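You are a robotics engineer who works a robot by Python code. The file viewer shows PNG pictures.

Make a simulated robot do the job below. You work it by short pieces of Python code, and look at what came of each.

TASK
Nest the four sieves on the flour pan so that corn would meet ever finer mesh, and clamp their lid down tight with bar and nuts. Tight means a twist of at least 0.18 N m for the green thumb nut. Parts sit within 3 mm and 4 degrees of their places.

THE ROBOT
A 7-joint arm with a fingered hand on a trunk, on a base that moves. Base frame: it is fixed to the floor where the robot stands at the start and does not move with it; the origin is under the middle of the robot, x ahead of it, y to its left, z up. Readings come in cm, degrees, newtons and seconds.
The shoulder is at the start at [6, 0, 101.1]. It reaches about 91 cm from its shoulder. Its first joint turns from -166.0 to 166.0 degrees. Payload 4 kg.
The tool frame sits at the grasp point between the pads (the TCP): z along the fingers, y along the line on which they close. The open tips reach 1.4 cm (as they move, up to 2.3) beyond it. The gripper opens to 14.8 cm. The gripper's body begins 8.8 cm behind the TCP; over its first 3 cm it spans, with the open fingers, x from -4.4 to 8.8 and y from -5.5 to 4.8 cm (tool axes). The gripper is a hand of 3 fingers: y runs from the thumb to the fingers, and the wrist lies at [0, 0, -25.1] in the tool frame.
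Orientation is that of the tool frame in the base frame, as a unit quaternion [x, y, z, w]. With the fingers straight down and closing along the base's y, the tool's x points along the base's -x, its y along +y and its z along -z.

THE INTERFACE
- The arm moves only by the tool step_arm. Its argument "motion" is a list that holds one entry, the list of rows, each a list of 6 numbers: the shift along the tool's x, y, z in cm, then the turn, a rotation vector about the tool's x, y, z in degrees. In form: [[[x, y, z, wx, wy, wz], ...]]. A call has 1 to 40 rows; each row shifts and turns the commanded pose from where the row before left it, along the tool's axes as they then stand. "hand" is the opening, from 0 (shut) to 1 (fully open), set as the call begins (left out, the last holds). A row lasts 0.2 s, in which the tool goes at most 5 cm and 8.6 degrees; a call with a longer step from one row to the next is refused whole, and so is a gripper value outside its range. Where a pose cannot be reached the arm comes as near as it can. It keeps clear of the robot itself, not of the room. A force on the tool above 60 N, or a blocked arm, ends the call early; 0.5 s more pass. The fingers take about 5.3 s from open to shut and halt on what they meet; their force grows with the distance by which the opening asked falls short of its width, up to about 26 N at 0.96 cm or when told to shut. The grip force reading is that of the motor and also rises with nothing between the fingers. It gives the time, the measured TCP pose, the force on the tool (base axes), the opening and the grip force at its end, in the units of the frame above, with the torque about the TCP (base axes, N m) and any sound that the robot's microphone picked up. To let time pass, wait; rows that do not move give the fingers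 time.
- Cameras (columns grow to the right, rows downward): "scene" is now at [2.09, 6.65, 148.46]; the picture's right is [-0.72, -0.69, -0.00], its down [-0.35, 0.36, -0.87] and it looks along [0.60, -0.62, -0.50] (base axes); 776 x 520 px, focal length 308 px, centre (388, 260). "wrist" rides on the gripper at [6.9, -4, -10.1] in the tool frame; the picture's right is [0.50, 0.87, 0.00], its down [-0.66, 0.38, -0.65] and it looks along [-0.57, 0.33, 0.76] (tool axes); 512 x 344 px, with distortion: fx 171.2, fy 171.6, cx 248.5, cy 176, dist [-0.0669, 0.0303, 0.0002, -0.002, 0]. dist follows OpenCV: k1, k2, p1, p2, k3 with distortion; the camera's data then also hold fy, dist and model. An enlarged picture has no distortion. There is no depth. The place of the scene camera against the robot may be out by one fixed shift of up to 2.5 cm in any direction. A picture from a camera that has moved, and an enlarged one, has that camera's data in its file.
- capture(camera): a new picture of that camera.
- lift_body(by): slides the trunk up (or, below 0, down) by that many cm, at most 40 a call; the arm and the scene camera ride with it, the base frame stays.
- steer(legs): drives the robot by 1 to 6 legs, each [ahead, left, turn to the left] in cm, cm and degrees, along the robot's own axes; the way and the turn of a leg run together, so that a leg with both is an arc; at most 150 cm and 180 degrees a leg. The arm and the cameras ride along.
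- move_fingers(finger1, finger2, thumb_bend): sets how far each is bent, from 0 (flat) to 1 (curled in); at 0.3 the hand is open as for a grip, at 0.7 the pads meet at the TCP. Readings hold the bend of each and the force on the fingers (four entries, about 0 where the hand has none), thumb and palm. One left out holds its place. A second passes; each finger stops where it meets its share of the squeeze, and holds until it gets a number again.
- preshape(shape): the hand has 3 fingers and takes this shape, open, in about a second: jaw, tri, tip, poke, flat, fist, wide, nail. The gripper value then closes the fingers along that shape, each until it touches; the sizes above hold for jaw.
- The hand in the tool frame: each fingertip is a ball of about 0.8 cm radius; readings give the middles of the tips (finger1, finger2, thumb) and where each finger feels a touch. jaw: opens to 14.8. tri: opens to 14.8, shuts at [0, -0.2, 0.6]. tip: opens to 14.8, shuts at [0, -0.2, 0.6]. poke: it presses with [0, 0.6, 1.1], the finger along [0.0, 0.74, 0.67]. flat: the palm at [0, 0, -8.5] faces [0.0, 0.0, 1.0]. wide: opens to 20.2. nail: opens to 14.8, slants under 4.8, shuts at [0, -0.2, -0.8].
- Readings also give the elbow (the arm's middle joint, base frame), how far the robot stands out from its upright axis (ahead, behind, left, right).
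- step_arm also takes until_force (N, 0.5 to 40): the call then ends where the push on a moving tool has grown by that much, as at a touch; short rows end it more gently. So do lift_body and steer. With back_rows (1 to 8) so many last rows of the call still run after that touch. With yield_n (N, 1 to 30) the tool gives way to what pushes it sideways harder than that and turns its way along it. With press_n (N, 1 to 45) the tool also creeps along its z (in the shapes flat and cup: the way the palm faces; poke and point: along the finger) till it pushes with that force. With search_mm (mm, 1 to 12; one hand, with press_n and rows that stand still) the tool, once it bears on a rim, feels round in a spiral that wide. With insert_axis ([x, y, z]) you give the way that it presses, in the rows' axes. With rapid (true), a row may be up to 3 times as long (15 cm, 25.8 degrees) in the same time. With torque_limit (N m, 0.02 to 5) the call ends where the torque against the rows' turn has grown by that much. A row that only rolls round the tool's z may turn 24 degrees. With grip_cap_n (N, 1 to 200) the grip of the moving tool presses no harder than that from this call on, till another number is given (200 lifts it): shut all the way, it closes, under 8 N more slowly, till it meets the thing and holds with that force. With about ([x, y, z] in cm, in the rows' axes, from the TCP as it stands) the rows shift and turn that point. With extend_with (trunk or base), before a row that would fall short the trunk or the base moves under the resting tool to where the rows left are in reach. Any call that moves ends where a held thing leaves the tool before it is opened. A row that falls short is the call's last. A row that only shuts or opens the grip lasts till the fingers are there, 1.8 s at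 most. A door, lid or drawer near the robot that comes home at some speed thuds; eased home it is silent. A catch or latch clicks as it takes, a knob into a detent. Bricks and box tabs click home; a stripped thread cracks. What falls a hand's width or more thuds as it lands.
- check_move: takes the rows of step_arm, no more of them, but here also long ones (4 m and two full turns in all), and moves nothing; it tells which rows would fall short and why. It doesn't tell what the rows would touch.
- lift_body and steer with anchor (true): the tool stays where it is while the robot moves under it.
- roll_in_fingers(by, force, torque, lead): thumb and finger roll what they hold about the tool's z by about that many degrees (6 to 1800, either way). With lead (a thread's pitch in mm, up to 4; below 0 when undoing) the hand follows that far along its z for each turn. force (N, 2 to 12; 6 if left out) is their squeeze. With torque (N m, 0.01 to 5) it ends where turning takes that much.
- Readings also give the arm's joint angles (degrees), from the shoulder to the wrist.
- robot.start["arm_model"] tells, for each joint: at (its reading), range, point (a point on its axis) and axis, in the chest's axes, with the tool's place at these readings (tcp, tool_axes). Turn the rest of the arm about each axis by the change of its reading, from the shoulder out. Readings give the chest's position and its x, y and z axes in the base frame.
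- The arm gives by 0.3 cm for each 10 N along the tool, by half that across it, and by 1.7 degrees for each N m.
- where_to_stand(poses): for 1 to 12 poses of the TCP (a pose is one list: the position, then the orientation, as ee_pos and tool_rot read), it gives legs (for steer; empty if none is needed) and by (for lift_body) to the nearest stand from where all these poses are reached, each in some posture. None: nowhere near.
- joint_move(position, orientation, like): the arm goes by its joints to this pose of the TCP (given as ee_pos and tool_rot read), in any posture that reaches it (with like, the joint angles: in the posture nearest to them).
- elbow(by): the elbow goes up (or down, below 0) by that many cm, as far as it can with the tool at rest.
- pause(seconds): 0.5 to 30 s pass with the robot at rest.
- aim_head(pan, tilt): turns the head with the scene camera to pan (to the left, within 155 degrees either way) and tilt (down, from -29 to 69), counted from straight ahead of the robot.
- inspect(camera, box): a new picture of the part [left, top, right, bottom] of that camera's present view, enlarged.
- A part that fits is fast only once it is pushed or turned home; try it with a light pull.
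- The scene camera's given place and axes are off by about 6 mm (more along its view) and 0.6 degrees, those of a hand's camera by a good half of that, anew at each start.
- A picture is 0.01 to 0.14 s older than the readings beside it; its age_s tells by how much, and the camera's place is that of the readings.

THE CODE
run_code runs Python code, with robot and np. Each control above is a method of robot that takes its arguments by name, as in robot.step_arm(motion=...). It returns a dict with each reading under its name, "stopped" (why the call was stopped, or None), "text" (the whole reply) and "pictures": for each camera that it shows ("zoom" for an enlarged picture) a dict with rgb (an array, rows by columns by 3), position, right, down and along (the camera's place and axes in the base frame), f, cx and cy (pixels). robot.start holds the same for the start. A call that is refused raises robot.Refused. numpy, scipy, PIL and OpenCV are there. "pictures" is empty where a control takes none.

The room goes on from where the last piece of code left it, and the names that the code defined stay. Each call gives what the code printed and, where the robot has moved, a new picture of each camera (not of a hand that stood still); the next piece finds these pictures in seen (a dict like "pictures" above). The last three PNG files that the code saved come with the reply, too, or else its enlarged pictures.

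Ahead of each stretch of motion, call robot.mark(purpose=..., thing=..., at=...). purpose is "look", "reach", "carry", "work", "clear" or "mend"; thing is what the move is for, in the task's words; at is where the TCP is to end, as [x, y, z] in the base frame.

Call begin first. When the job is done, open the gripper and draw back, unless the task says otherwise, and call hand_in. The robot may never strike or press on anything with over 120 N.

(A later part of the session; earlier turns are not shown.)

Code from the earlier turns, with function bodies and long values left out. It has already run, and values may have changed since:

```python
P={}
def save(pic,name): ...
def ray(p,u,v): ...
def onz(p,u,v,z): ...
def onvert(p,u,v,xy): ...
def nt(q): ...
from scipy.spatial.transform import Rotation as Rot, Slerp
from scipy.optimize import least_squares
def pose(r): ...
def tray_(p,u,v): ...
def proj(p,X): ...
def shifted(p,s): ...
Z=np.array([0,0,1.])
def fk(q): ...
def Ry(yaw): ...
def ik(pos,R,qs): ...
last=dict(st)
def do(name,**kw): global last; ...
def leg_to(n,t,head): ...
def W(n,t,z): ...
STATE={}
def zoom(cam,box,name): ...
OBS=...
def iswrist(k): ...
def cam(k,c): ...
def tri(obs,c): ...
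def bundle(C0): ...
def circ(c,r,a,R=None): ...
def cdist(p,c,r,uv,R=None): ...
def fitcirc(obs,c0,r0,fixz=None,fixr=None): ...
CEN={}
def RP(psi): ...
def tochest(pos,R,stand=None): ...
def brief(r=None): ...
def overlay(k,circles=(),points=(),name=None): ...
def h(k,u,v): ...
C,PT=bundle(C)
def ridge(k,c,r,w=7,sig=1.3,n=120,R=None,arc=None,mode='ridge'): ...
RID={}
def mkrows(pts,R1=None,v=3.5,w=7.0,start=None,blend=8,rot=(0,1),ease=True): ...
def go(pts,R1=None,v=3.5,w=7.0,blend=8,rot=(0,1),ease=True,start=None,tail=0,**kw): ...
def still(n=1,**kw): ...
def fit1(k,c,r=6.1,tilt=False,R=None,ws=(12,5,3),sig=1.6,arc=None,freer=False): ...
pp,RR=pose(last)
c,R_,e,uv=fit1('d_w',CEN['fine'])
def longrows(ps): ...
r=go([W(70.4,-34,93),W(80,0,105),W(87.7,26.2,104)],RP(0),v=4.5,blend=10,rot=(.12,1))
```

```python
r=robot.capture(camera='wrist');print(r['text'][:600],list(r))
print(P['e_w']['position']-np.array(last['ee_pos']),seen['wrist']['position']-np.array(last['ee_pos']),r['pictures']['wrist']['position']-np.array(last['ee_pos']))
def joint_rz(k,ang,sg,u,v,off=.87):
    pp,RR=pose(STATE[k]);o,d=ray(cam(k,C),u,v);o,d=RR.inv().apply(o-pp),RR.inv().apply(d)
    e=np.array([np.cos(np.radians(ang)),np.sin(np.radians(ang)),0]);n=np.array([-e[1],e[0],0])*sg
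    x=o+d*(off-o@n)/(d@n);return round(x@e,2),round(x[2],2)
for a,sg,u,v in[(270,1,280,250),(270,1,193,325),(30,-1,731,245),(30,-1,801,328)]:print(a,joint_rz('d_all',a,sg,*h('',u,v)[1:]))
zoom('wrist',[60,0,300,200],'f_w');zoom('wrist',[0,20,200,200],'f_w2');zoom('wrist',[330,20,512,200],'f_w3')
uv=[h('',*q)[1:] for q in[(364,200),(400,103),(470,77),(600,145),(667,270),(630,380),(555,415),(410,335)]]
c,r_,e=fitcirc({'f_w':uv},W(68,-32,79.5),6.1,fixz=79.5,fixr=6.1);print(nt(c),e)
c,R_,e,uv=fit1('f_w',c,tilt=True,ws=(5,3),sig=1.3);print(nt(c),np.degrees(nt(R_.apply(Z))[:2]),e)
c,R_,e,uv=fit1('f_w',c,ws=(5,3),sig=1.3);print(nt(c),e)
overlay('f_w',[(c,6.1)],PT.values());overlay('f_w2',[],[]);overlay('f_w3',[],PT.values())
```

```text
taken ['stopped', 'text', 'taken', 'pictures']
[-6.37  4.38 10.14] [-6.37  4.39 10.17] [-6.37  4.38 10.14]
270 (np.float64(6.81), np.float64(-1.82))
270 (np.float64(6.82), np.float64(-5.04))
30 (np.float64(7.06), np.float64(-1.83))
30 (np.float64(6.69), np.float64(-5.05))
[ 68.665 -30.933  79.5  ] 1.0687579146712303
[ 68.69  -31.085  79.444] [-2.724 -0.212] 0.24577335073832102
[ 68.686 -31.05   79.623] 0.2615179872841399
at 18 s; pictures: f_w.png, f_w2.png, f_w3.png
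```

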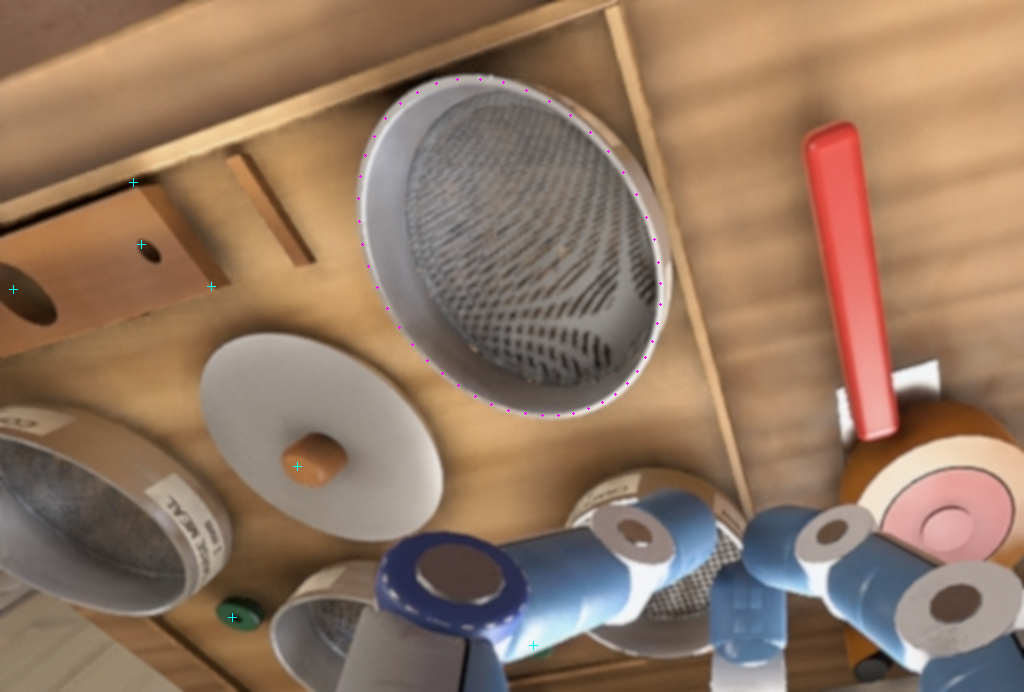

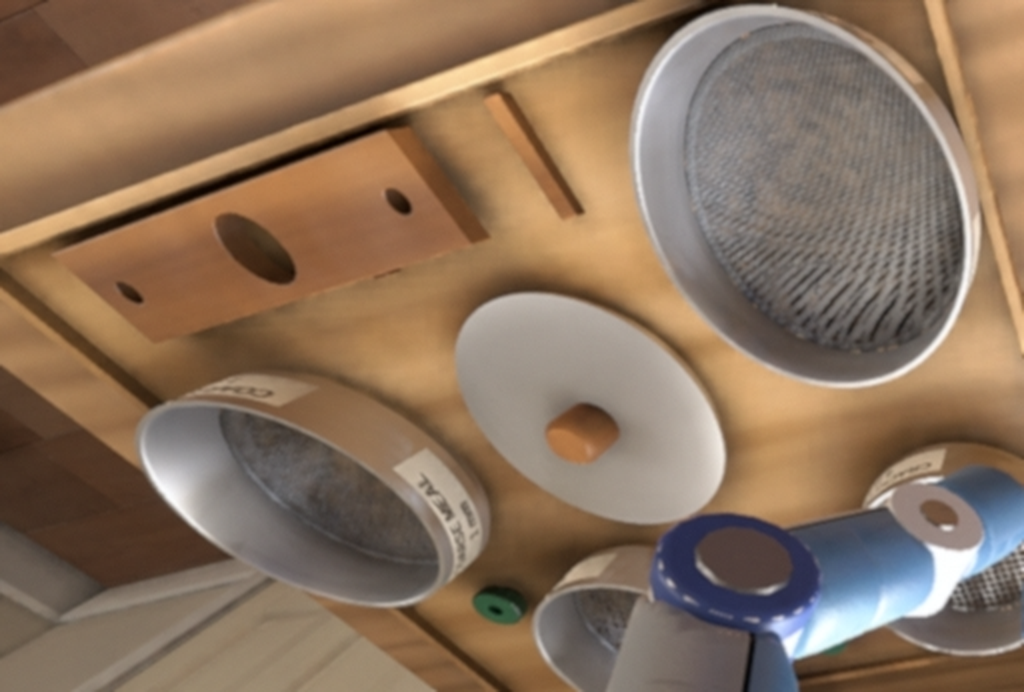

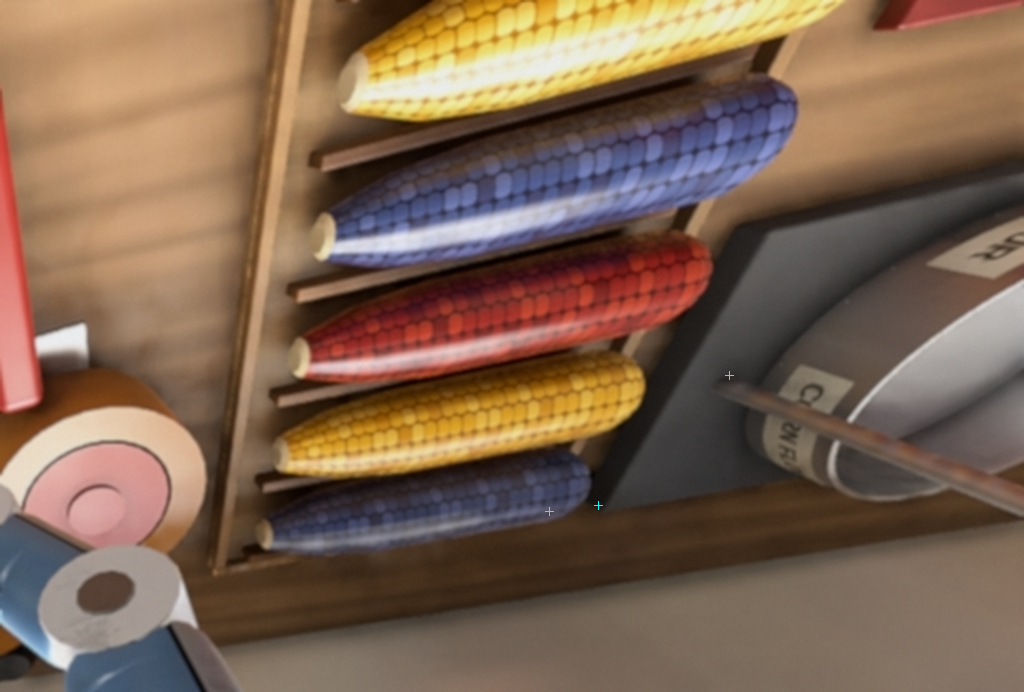

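```python
for n,u,v in[('barR',130,293),('barC',256,248),('barL',398,201),('bar_fr',55,253),('bar_br',156,341),('bar_fl',388,128),('bar_bl',474,244),('knob',573,440),('nut2',495,610)]:OBS[n].append(h('f_w2',u,v))
OBS['footR'].append(h('f_w3',728,390))
C,PT=bundle(C)
c,R_,e,uv=fit1('f_w',c,ws=(5,3),sig=1.3);print('fine now',nt(c),e);CEN['fine']=c
for n in('cracked','grits','coarse','pan'):
    CEN[n],r_,e=fitcirc(RID[n],CEN[n],6.1);print(n,nt(CEN[n]),r_,e)
robot.mark(purpose='mend',thing='fine meal sieve (0.5 mm)',at=[c[0],c[1],77.7])
do('preshape',shape='tri');brief()
r=go([[c[0],c[1],88],[c[0],c[1],82.5]],RP(-13.7),v=3,blend=4)
zoom('wrist',[130,40,370,230],'g_w')
c2,R_,e,uv=fit1('g_w',c,ws=(8,5,3),sig=2.2);print('fine',nt(c2),e);overlay('g_w',[(c2,6.1)])
```

```text
C [ 0.612  0.804  0.021 -0.376  0.59  -0.12   0.213 -0.602  0.287 -0.135  0.167  0.046  0.072  0.004 -0.087] 
sd [0.305 0.449 0.488 0.481 0.372 0.342 0.094 0.115 0.119 0.07  0.082 0.103 0.183 0.147 0.122] 
hand [ 6.669 -4.726  0.862  7.833 -1.599  0.846] rms 0.606388954461525 3.664415824336288
nut1 [ 91.46 -42.96  76.52] [0.14 0.22 0.24]
knob [ 74.19 -47.05  79.03] [0.11 0.19 0.21]
trayBR [ 95.82 -70.33  75.63] [0.21 0.4  0.31]
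nut2 [ 83.66 -62.17  76.78] [0.12 0.25 0.22]
barL [ 64.   -47.44  77.4 ] [0.07 0.12 0.14]
barR [ 63.99 -63.48  76.28] [0.09 0.14 0.16]
barC [ 63.95 -55.44  76.86] [0.08 0.12 0.15]
bar_bl [ 66.01 -45.83  77.39] [0.07 0.11 0.15]
bar_fl [ 62.04 -45.79  77.36] [0.07 0.09 0.14]
bar_fr [ 62.03 -65.14  76.07] [0.09 0.14 0.15]
bar_br [ 65.96 -65.15  76.11] [0.1  0.17 0.17]
trayFR [ 60.94 -70.36  75.72] [0.11 0.25 0.22]
tabFR [ 57.2  -76.71  74.26] [0.13 0.39 0.34]
postL [88.1  34.26 97.44] [0.36 0.1  0.32]
postR [88.14 18.26 97.48] [0.31 0.12 0.28]
footL [88.   34.34 76.08] [0.36 0.1  0.38]
footR [88.13 18.37 76.09] [0.21 0.1  0.21]
standBR [95.73 16.32 75.64] [0.38 0.15 0.4 ]
stud [73.08 23.69 89.72] [0.24 0.1  0.27]
millBR [74.23 17.65 84.33] [0.23 0.11 0.28]
millBL [74.84 29.57 84.48] [0.26 0.1  0.3 ]
tabBL [103.94  48.55  74.4 ] [0.54 0.11 0.47]
cornBL [95.29 13.4  75.9 ] [0.35 0.15 0.38]
fine now [ 68.593 -31.106  79.679] 0.2700334374416239
cracked [ 84.758 -30.723  79.669] 6.10478901783616 1.2021483650767018
grits [ 87.578 -52.319  79.797] 6.069775180004841 0.9695777864748125
coarse [ 73.991 -62.435  79.925] 6.061256529202869 0.918373894175836
pan [87.595 26.216 80.56 ] 6.096336156310135 0.4541572175583246
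t 18.5 stop None 
 ntz [ 73.35 -22.12  97.06] psi -13.7 lean n,t [0.14 0.09] F [0.2 0.3 0.1] T [-0.01  0.02  0.  ] 
 gap 6.24 grip 0.0 ff [0.0, 0.1, 0.1, 0.1, 0.0, 0.0] tips [[3.5, 2.01, 0.57], [-3.45, 2.02, 0.64], [0.06, -3.94, 0.55]] 
 q [35.4, 29.2, 6.0, 99.9, -3.6, 51.1, -74.3] base [27.22  1.94] -21.0 chest z 112.01
t 20.9 stop None 
 ntz [ 68.53 -31.15  82.7 ] psi -13.7 lean n,t [0.05 0.22] F [-0.7 -0.5 -0.1] T [-0.01  0.05 -0.02] 
 gap 14.75 grip 0.1 ff [0.0, 0.0, 0.0, 0.0, 0.0, 0.0] tips [[7.03, 4.08, 0.63], [-7.21, 4.13, 0.59], [-0.01, -8.23, 0.56]] 
 q [46.0, 47.3, 4.0, 98.1, -5.0, 34.9, -85.6] base [27.22  1.94] -21.0 chest z 112.01
  {"joints allow a turn about the tool's z of": [310.0, -130.0]}
fine [ 68.508 -31.173  79.415] 0.43634718949776424
at 21 s; pictures: scene, wrist, g_w.png
```

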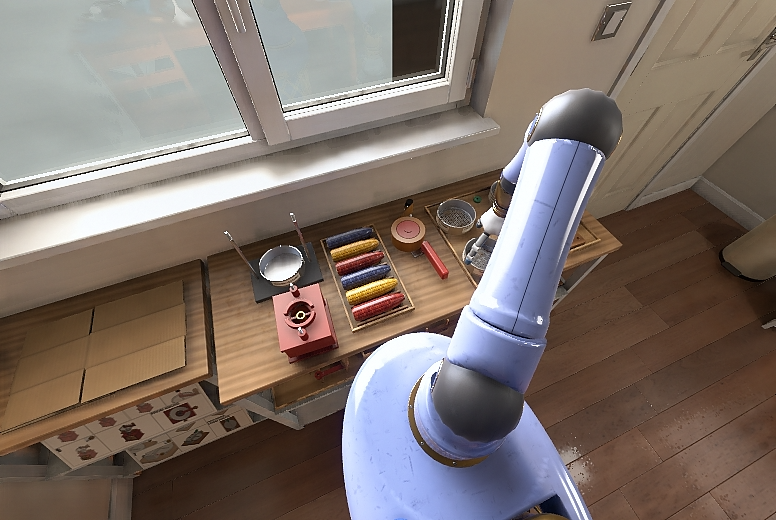

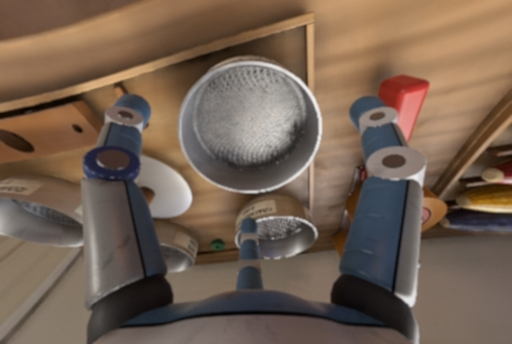

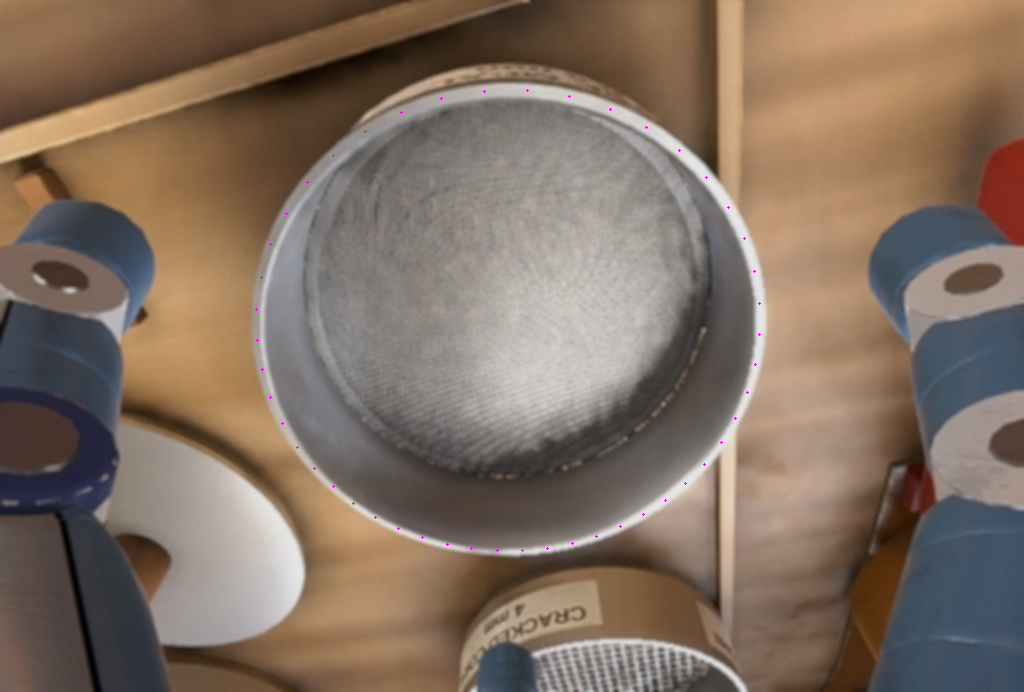

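```python
c=c2
r=go([[c[0],c[1],77.6]],RP(-13.7),v=1.5)
r=still(1,hand=0.79,grip_cap_n=12)
r=still(3)
zoom('wrist',[100,40,400,240],'h_w')
c3,R_,e,uv=fit1('h_w',c,ws=(10,6,4),sig=2.8,tilt=True);print('fine',nt(c3),np.degrees(nt(R_.apply(Z))[:2]),e);overlay('h_w',[(c3,6.1,R_)])
```

```text
t 22.5 stop None 
 ntz [ 68.67 -31.25  77.52] psi -13.6 lean n,t [-0.09 -0.45] F [0.3 0.  0.5] T [ 0.02  0.01 -0.02] 
 gap 14.75 grip 0.0 ff [0.1, 0.1, 0.0, 0.0, 0.0, 0.0] tips [[7.03, 4.08, 0.63], [-7.21, 4.13, 0.59], [-0.01, -8.23, 0.56]] 
 q [45.1, 53.9, 3.1, 96.7, -5.9, 29.5, -84.6] base [27.22  1.94] -21.0 chest z 112.01
  {"joints allow a turn about the tool's z of": [310.0, -130.0]}
t 23.6 stop None 
 ntz [ 68.69 -31.24  77.49] psi -13.6 lean n,t [ 0.02 -0.47] F [1.  0.6 1. ] T [ 0.01 -0.01  0.01] 
 gap 12.32 grip 12.3 ff [10.3, 9.4, 0.0, 0.0, 9.2, 0.0] tips [[5.85, 3.3, 0.63], [-5.85, 3.31, 0.62], [-0.01, -7.01, 0.69]] 
 q [45.1, 53.9, 3.1, 96.7, -5.9, 29.4, -84.6] base [27.22  1.94] -21.0 chest z 112.01
  {'mean force': [-0.01, 0.12, 0.11], 'touch': [[5.36, 3.08, 0.65], [-5.38, 3.03, 0.66], [0.02, -6.38, -1.69]], "joints allow a turn about the tool's z of": [310.0, -130.0]}
t 24.3 stop None 
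 ntz [ 68.67 -31.25  77.49] psi -13.6 lean n,t [-0.07 -0.34] F [ 0.7 -0.4 -0.1] T [ 0.08 -0.03 -0.01] 
 gap 12.29 grip 12.0 ff [10.2, 9.5, 0.0, 0.0, 10.1, 0.0] tips [[5.87, 3.39, 0.6], [-5.85, 3.31, 0.62], [-0.01, -7.01, 0.69]] 
 q [45.2, 53.9, 3.2, 96.7, -5.9, 29.5, -84.6] base [27.22  1.94] -21.0 chest z 112.01
  {'mean force': [-0.13, -0.29, 0.75], 'touch': [[5.41, 3.06, 0.63], [-5.42, 3.0, 0.63], [-0.07, -6.29, -1.63]], "joints allow a turn about the tool's z of": [310.0, -130.0]}
fine [ 68.584 -31.161  79.38 ] [-0.83   0.693] 0.6051267556786928
at 24 s; pictures: scene, wrist, h_w.png
```

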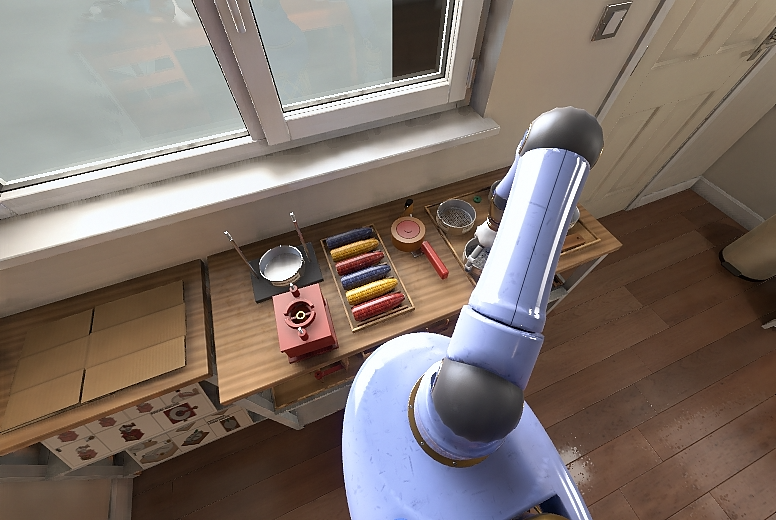

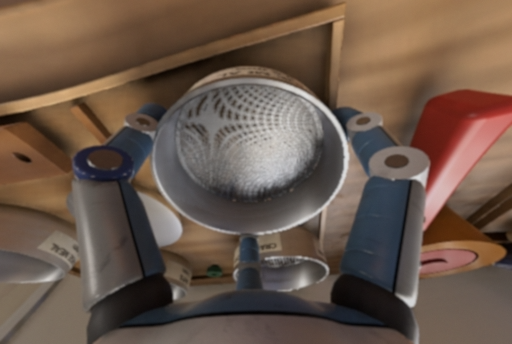

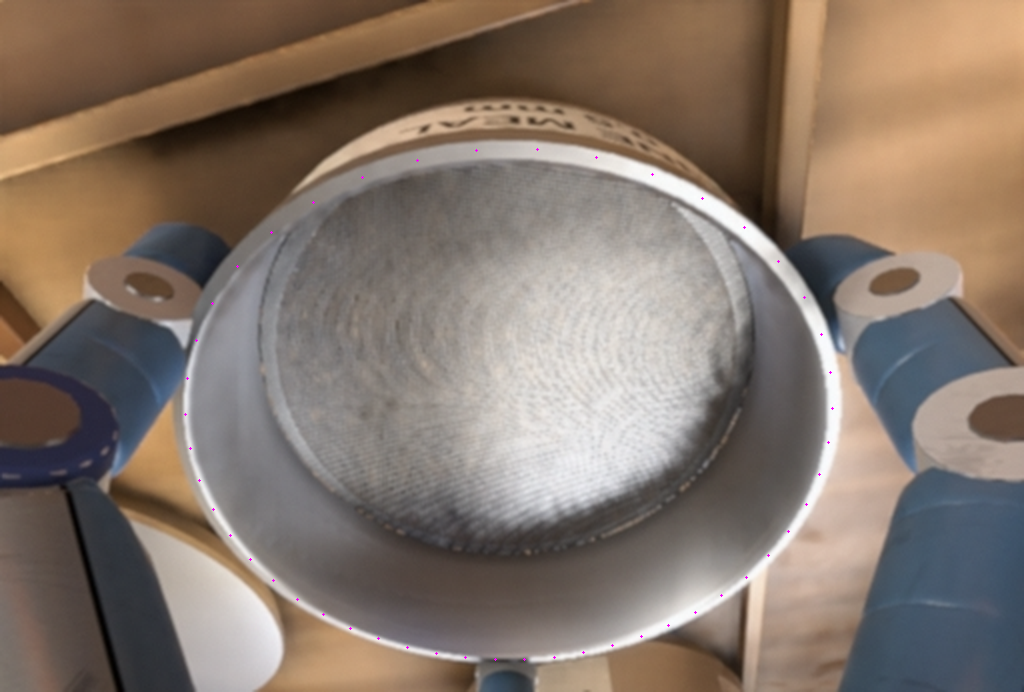

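```python
def inhand(name,z=-1.9):
    pp,RR=pose(last);zoom('wrist',[100,40,400,240],name)
    c3,R_,e,uv=fit1(name,pp+RR.apply([0,0,z]),ws=(14,10,6,4),sig=2.8,tilt=True)
    print('rim',nt(c3),'rel TCP',nt(c3-pp),'lean',np.degrees(nt(R_.apply(Z))[:2]),e);overlay(name,[(c3,6.1,R_)]);return c3,R_
pp,RR=pose(last)
r=go([pp+Z*1.0],RP(-13.7),v=.25,tail=4)
inhand('i_w')
```

```text
t 26.5 stop None 
 ntz [ 68.65 -31.29  78.58] psi -13.5 lean n,t [0.02 0.11] F [ 0.3 -0.6 -1. ] T [-0.01 -0.    0.01] 
 gap 12.36 grip 12.7 ff [9.9, 9.6, 0.0, 0.0, 11.4, 0.0] tips [[5.85, 3.26, 0.66], [-5.8, 3.29, 0.63], [-0.01, -7.01, 0.69]] 
 q [45.9, 52.7, 3.8, 96.7, -5.7, 30.8, -85.1] base [27.22  1.94] -21.0 chest z 112.01
  {'mean force': [-0.28, 0.09, -1.57], 'touch': [[5.34, 2.92, 0.7], [-5.38, 3.0, 0.72], [-0.02, -6.4, -1.62]], "joints allow a turn about the tool's z of": [310.0, -130.0]}
rim [ 68.431 -31.333  80.406] rel TCP [-0.224 -0.04   1.826] lean [-0.768  0.893] 0.4809814279054165
at 27 s; pictures: scene, wrist, i_w.png
```

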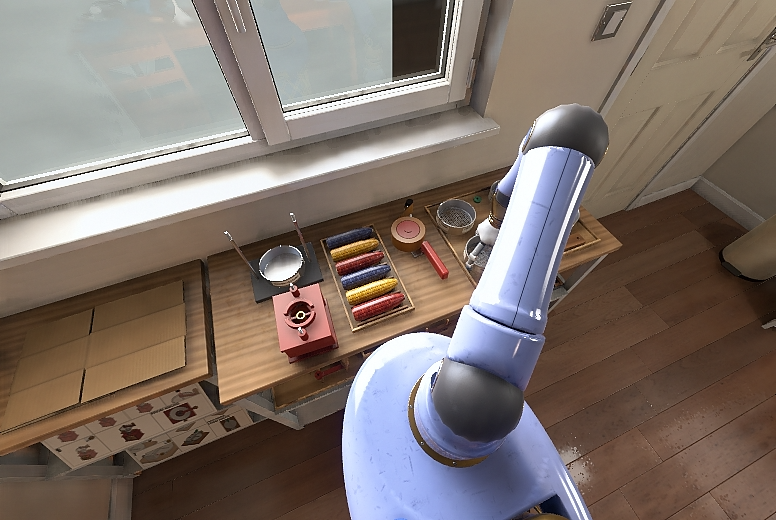

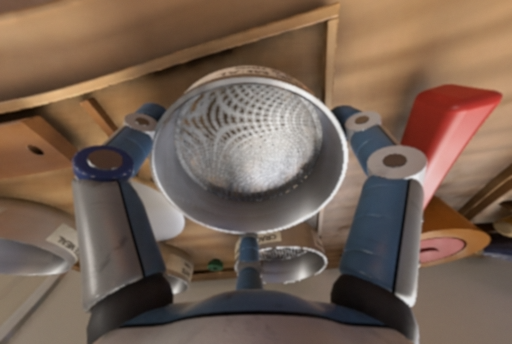

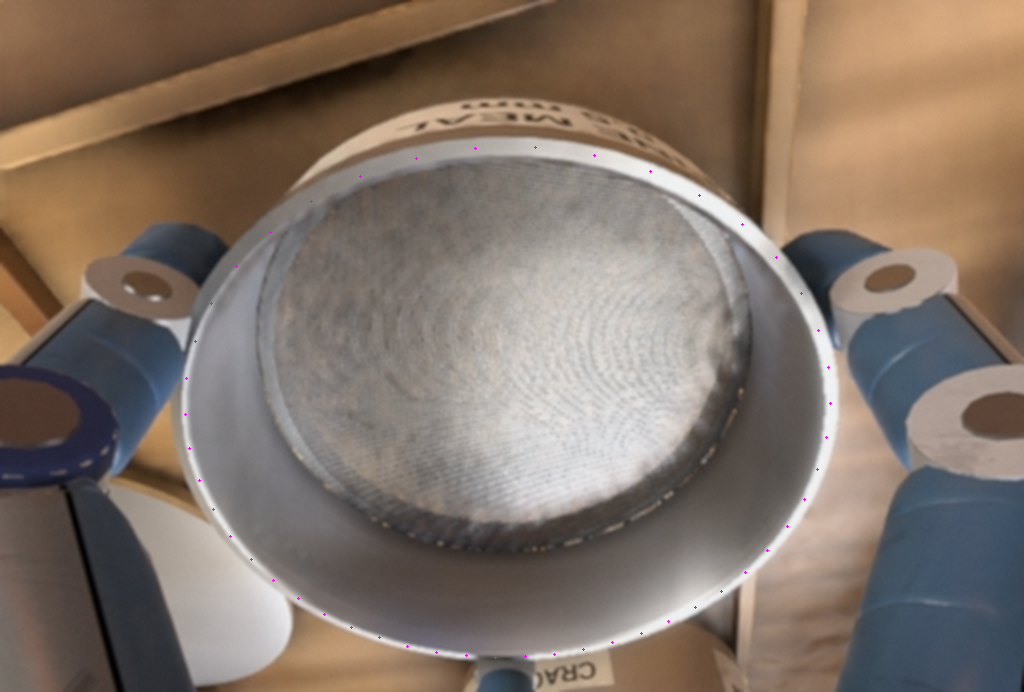

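```python
robot.mark(purpose='carry',thing='fine meal sieve (0.5 mm)',at=W(87.9,26.2,82).tolist())
pp,RR=pose(last)
r=go([pp+Z*8],RP(-13.7),v=2.5)
c3,R_=inhand('j_w')
ok=(not r['stopped']) and (c3-pose(last)[0])[2]>1.68 and R_.magnitude()<np.radians(2.5)
print(ok)
if ok:
    r=go([W(68.7,-31.2,94),W(80,2,103),W(88,26.25,102.5)],RP(0),v=2.5,blend=10)
    inhand('k_w')
```

```text
t 28.0 stop None 
 ntz [ 68.81 -31.34  86.52] psi -13.5 lean n,t [ 0.11 -0.02] F [ 0.2 -1.  -1. ] T [0.02 0.02 0.  ] 
 gap 12.36 grip 11.8 ff [9.7, 9.3, 0.1, 0.1, 12.1, 0.1] tips [[5.89, 3.15, 0.72], [-6.02, 3.14, 0.78], [-0.01, -7.13, 0.65]] 
 q [46.8, 42.5, 5.0, 98.5, -5.2, 39.1, -85.4] base [27.22  1.94] -21.0 chest z 112.01
  {'touch': [[5.49, 2.97, 0.7], [-5.41, 2.97, 0.79], [-0.01, -6.32, -1.75]], "joints allow a turn about the tool's z of": [310.0, -130.0]}
rim [ 68.614 -31.322  88.447] rel TCP [-0.198  0.018  1.927] lean [-0.394  1.122] 0.45028956038460505
True
t 34.6 stop None 
 ntz [ 88.28  26.28 102.23] psi -0.8 lean n,t [-0.24 -0.09] F [ 0.5  0.6 -1.6] T [0.01 0.04 0.  ] 
 gap 12.44 grip 12.0 ff [8.5, 9.1, 0.0, 0.0, 12.7, 0.0] tips [[5.92, 3.14, 0.76], [-5.83, 3.09, 0.72], [-0.01, -7.13, 0.65]] 
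 q [-16.4, 50.6, 16.5, 53.2, -12.9, 78.0, -29.5] base [27.22  1.94] -21.0 chest z 112.01
  {'touch': [[5.42, 3.0, 0.7], [-5.53, 2.83, 0.69], [0.08, -6.41, -1.75]], "joints allow a turn about the tool's z of": [220.0, -150.0]}
rim [ 88.097  26.022 104.067] rel TCP [-0.186 -0.253  1.837] lean [-0.642  0.506] 0.39069775730169776
at 35 s; pictures: scene, wrist, j_w.png, k_w.png
```

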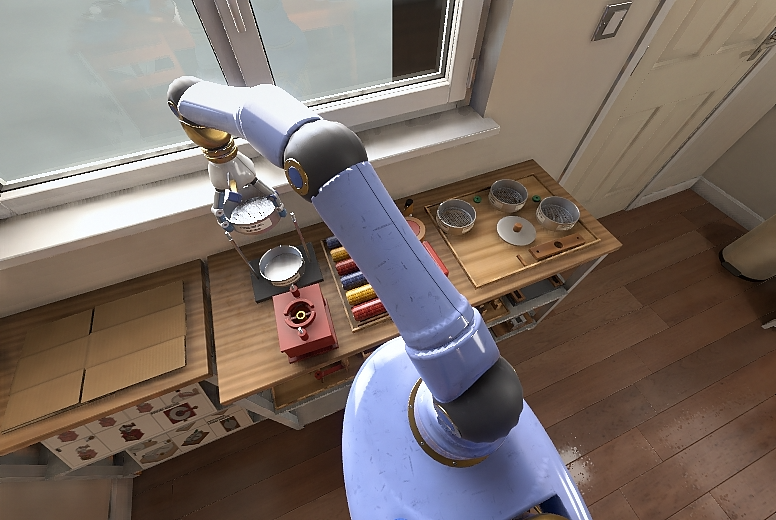

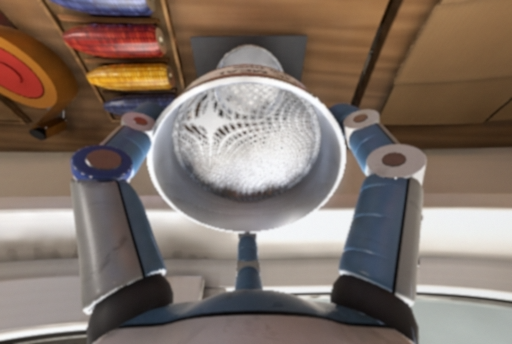

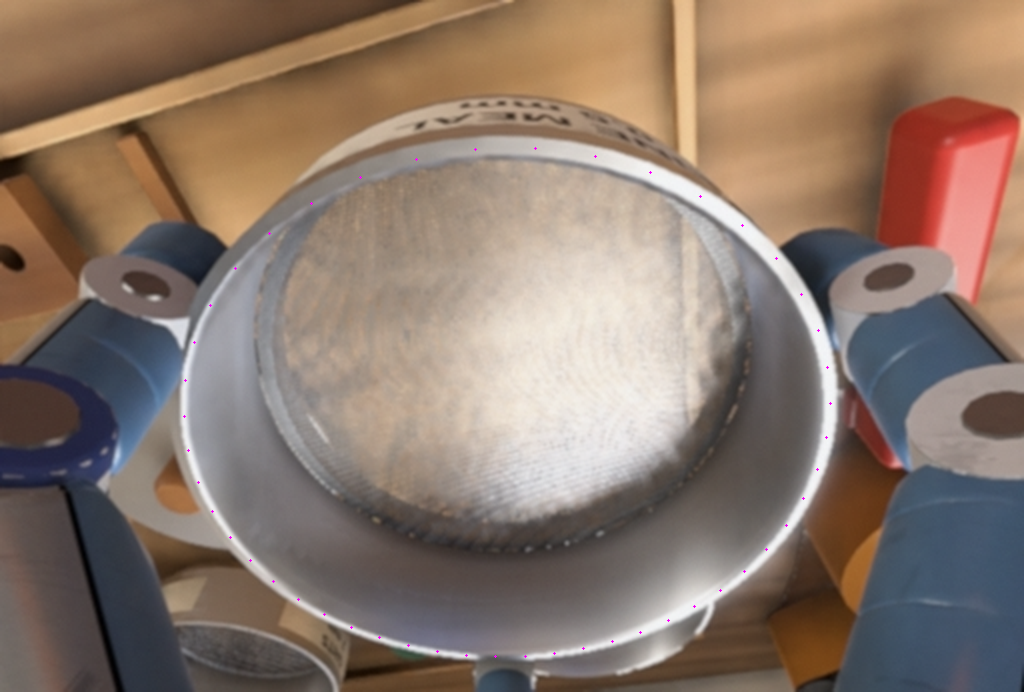

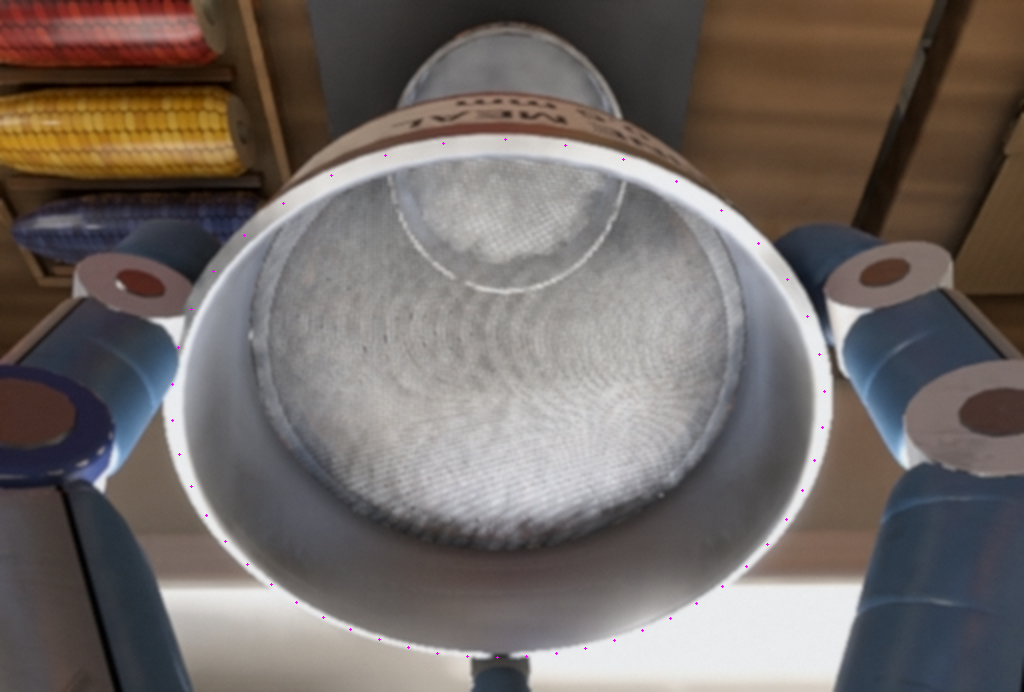

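```python
zoom('wrist',[170,20,330,150],'k_w2');zoom('scene',[195,165,345,310],'k_s')
c,R_,e,uv=fit1('k_w2',CEN['pan'],ws=(8,4,3),sig=1.3);print('pan',nt(c),e,len(uv));RID['pan']['k_w2']=uv
c_,r_,e=fitcirc(RID['pan'],c,6.1);print('pan all',nt(c_),r_,e)
overlay('k_w2',[(c,6.1)],PT.values())
pp,RR=pose(last)
overlay('k_s',[(c,6.1),(W(88.097,26.022,104.067),6.1)],list(PT.values())+list(pp+RR.apply(last['fingertips'])))
```

```text
pan [88.044 26.243 80.22 ] 0.21723332468322093 105
pan all [88.028 26.278 80.154] 6.1197267672751305 1.0132792143328975
at 35 s; pictures: k_w2.png, k_s.png
```

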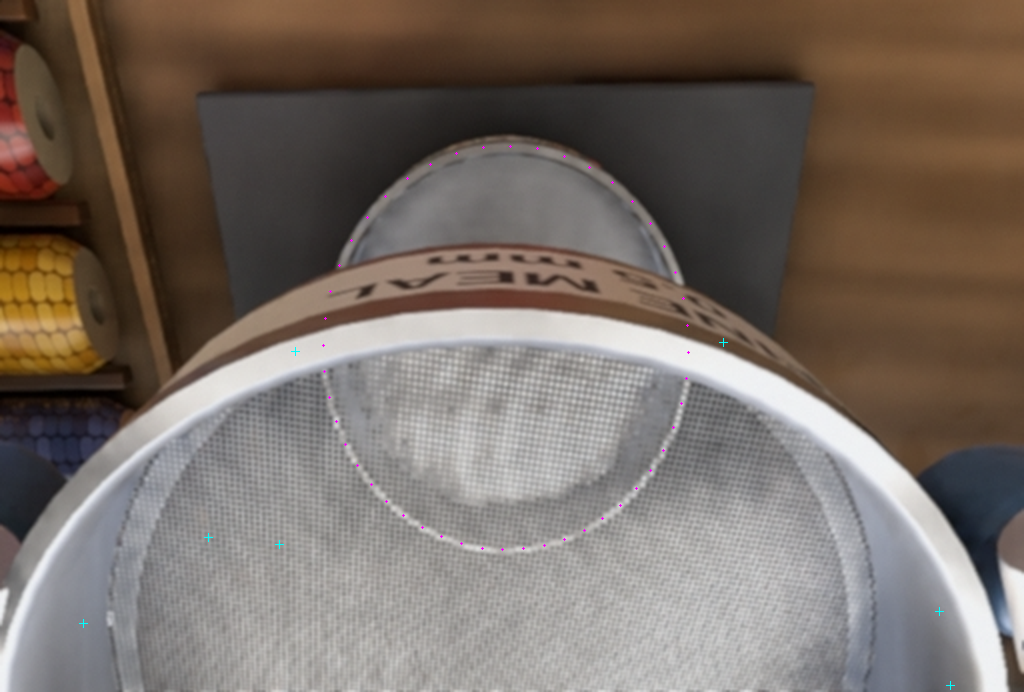

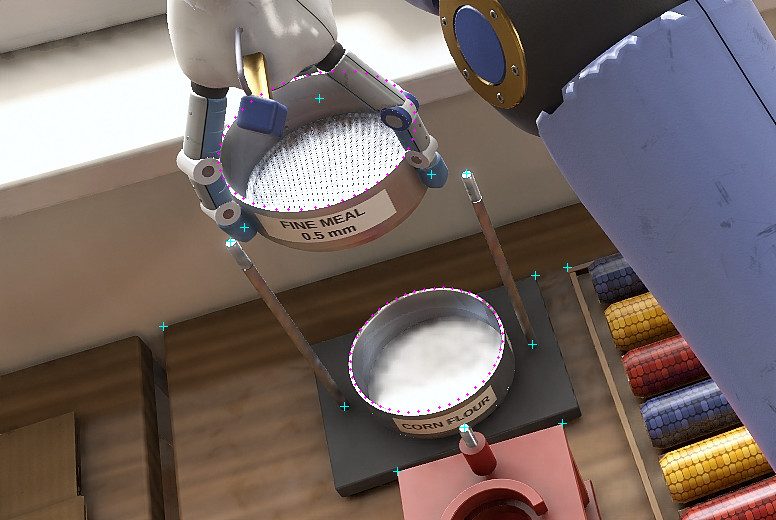

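```python
PAN=W(88.04,26.26,80.15)
r=go([W(88.04+.19,26.26+.25,84.2)],RP(0),v=2.2,tail=1)
c3,R_=inhand('l_w');zoom('scene',[225,215,335,305],'l_s')
overlay('l_s',[(PAN,6.1),(c3,6.1)])
```

```text
t 37.3 stop None 
 ntz [88.09 26.43 84.31] psi 0.3 lean n,t [ 0.08 -0.47] F [ 0.6 -0.6 -1.8] T [ 0.05  0.01 -0.01] 
 gap 12.44 grip 12.3 ff [8.4, 9.2, 0.1, 0.0, 12.7, 0.0] tips [[5.92, 3.14, 0.76], [-5.83, 3.09, 0.72], [-0.01, -7.13, 0.65]] 
 q [-17.1, 62.9, 14.0, 62.2, -15.4, 56.7, -28.2] base [27.22  1.94] -21.0 chest z 112.01
  {'touch': [[5.38, 2.85, 0.75], [-5.44, 2.8, 0.7], [0.13, -6.52, -1.74]], "joints allow a turn about the tool's z of": [230.0, -160.0]}
rim [88.002 26.196 86.15 ] rel TCP [-0.085 -0.229  1.84 ] lean [0.344 1.002] 0.26254210842507364
at 37 s; pictures: scene, wrist, l_w.png, l_s.png
```

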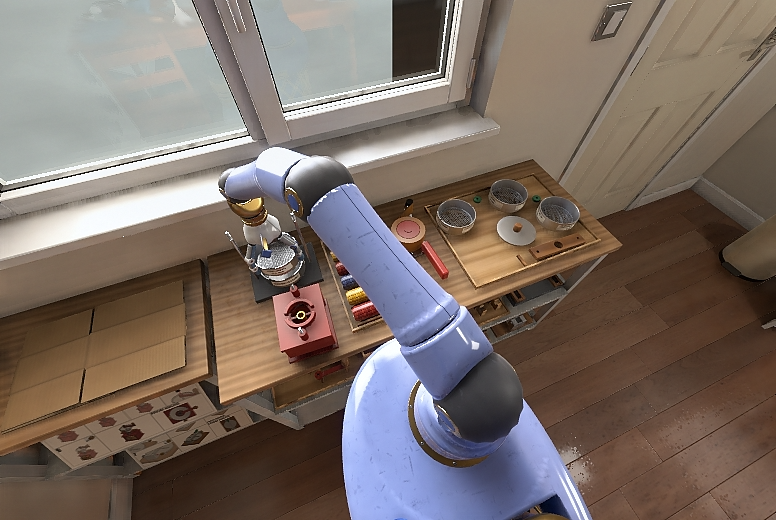

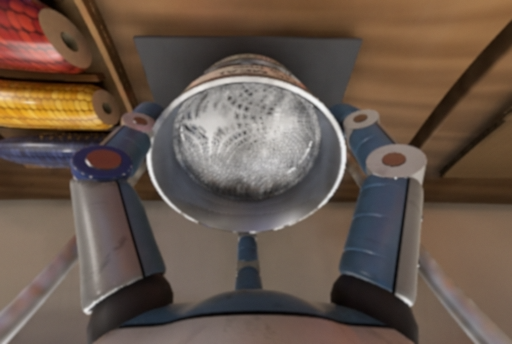

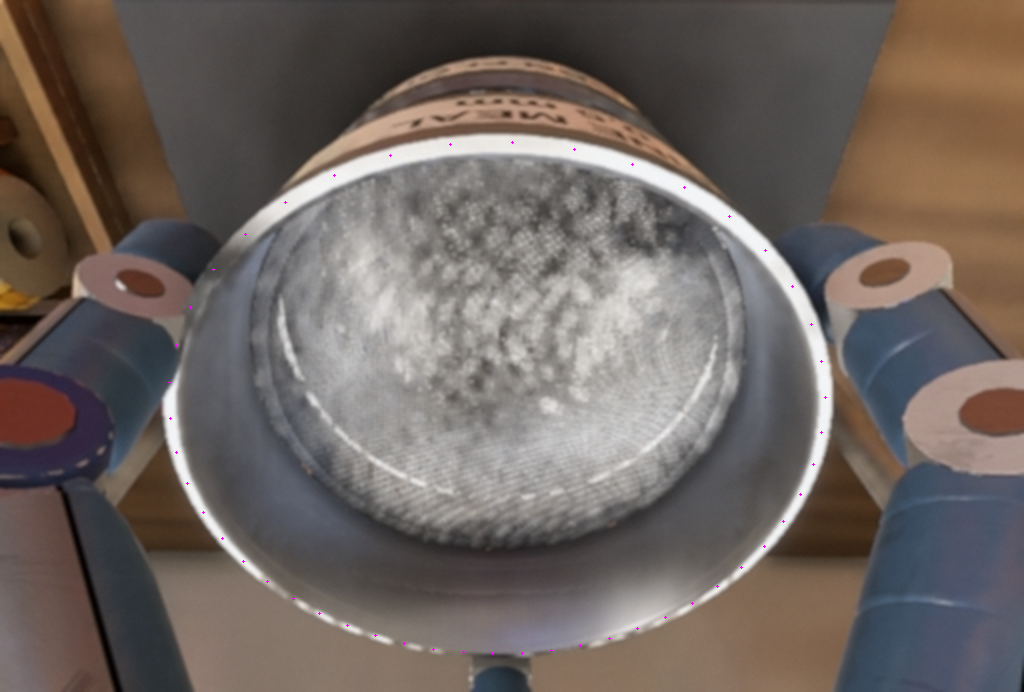

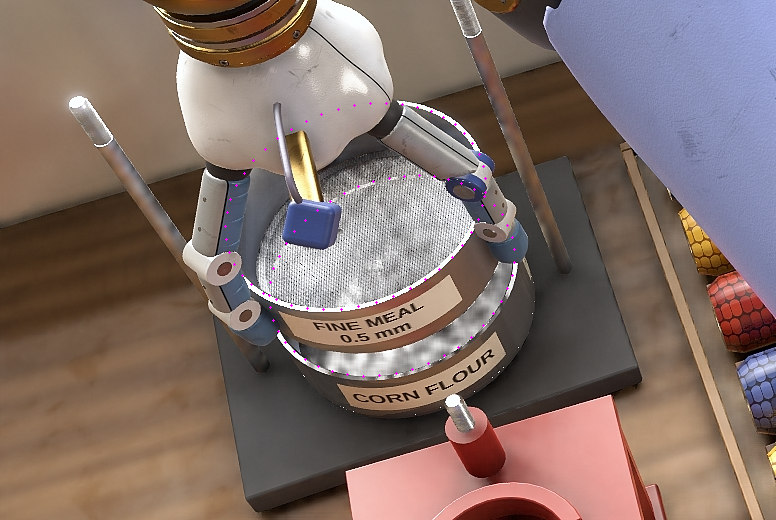

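```python
pp,RR=pose(last)
r=go([pp+W(.05,.08,-1),pp+W(.05,.08,-3.0)],RP(0),v=.2,blend=.3,rot=(0,.4),ease=False,until_force=4)
c3,R_=inhand('m_w');zoom('scene',[225,215,335,305],'m_s')
```

```text
t 41.0 stop stopped in row 16: the force on the tool changed by as much as was asked; the commanded pose now lies on the row's line, as far along as the tool got 
 ntz [88.26 26.59 81.71] psi 0.3 lean n,t [0.04 0.46] F [-2.1 -1.8 -0.5] T [-0.01 -0.08 -0.03] 
 gap 12.32 grip 11.9 ff [9.0, 8.9, 0.0, 0.0, 13.4, 0.0] tips [[5.91, 2.92, 0.56], [-5.88, 2.97, 0.72], [0.02, -7.17, 0.66]] 
 q [-17.0, 65.8, 14.0, 61.1, -15.3, 54.6, -28.5] base [27.22  1.94] -21.0 chest z 112.01
  {'touch': [[5.37, 2.77, 0.58], [-5.48, 2.72, 0.73], [0.06, -6.5, -1.81]], "joints allow a turn about the tool's z of": [230.0, -160.0], 'stopped in row 16': "the force on the tool changed by as much as was asked; the commanded pose now lies on the row's line, as far along as the tool got"}
rim [88.16  26.211 83.74 ] rel TCP [-0.1   -0.377  2.03 ] lean [0.762 0.407] 0.26069404873709284
at 41 s; pictures: scene, wrist, m_w.png, m_s.png
```

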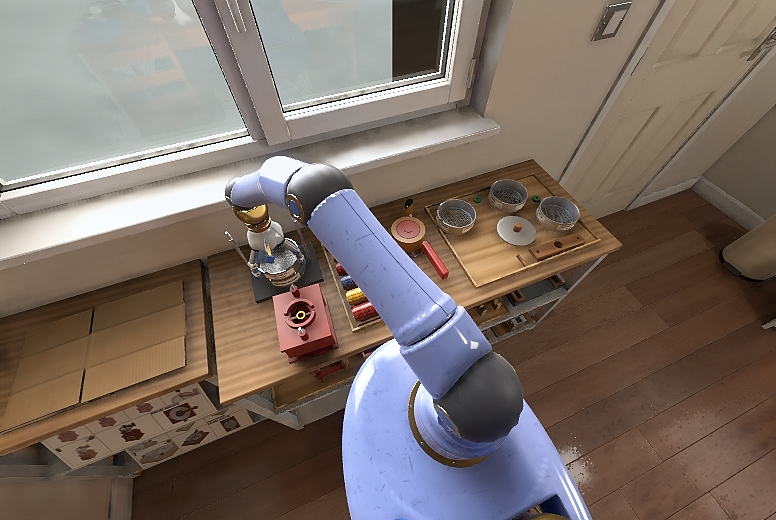

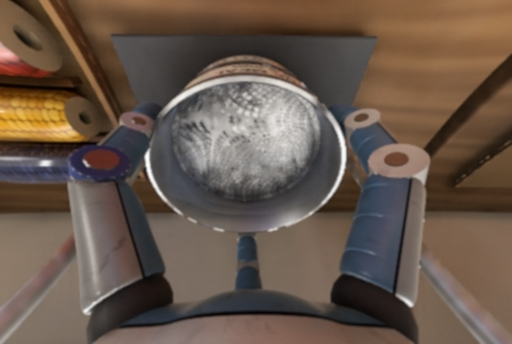

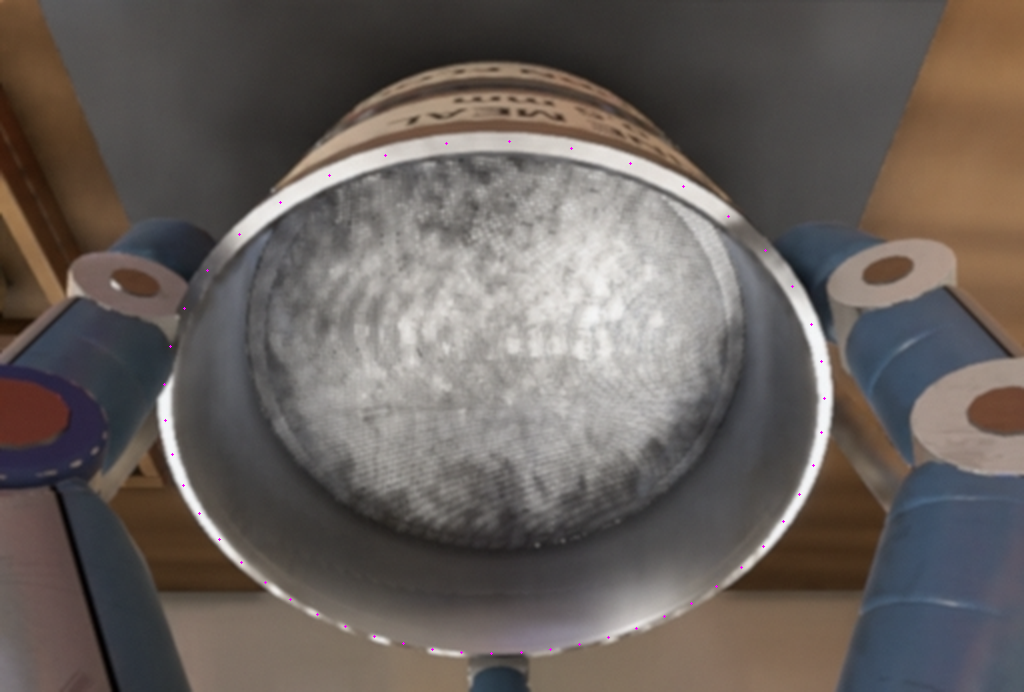

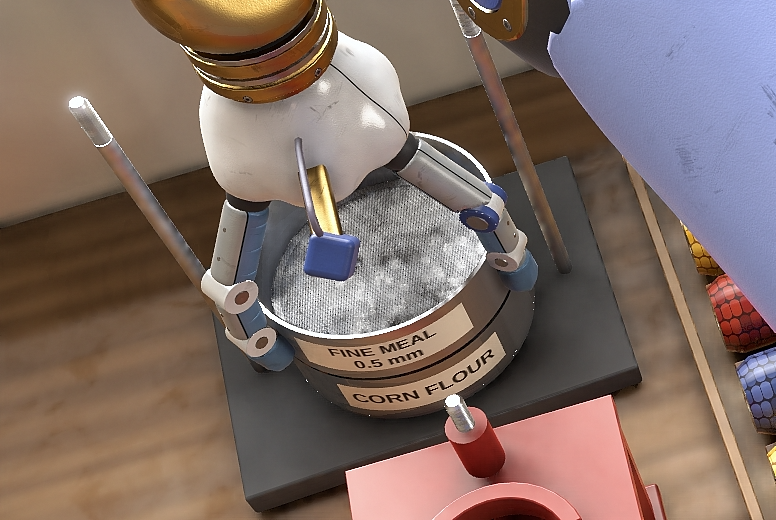

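```python
pp,RR=pose(last)
r=go([pp+W(-.1,-.1,-.05),pp+W(-.1,-.1,-.5)],None,v=.1,blend=.05,ease=False,until_force=5)
c3,R_=inhand('n_w');zoom('scene',[255,255,315,295],'n_s')
```

```text
t 42.6 stop stopped in row 6: the force on the tool changed by as much as was asked; the commanded pose now lies on the row's line, as far along as the tool got 
 ntz [88.22 26.58 81.67] psi 0.3 lean n,t [0.25 0.33] F [-1.2 -0.3  1.8] T [ 0.   -0.06  0.01] 
 gap 12.33 grip 12.1 ff [9.1, 8.1, 0.0, 0.1, 13.9, 0.0] tips [[5.94, 3.1, 0.55], [-5.9, 3.09, 0.67], [0.02, -7.17, 0.66]] 
 q [-17.0, 65.5, 13.9, 62.0, -15.4, 53.7, -28.2] base [27.22  1.94] -21.0 chest z 112.0
  {'touch': [[5.43, 2.76, 0.59], [-5.56, 2.82, 0.72], [0.09, -6.53, -1.84]], "joints allow a turn about the tool's z of": [230.0, -160.0], 'stopped in row 6': "the force on the tool changed by as much as was asked; the commanded pose now lies on the row's line, as far along as the tool got"}
rim [87.923 26.256 83.66 ] rel TCP [-0.296 -0.327  1.99 ] lean [0.246 0.367] 0.2580196801677207
at 43 s; pictures: scene, wrist, n_w.png, n_s.png
```

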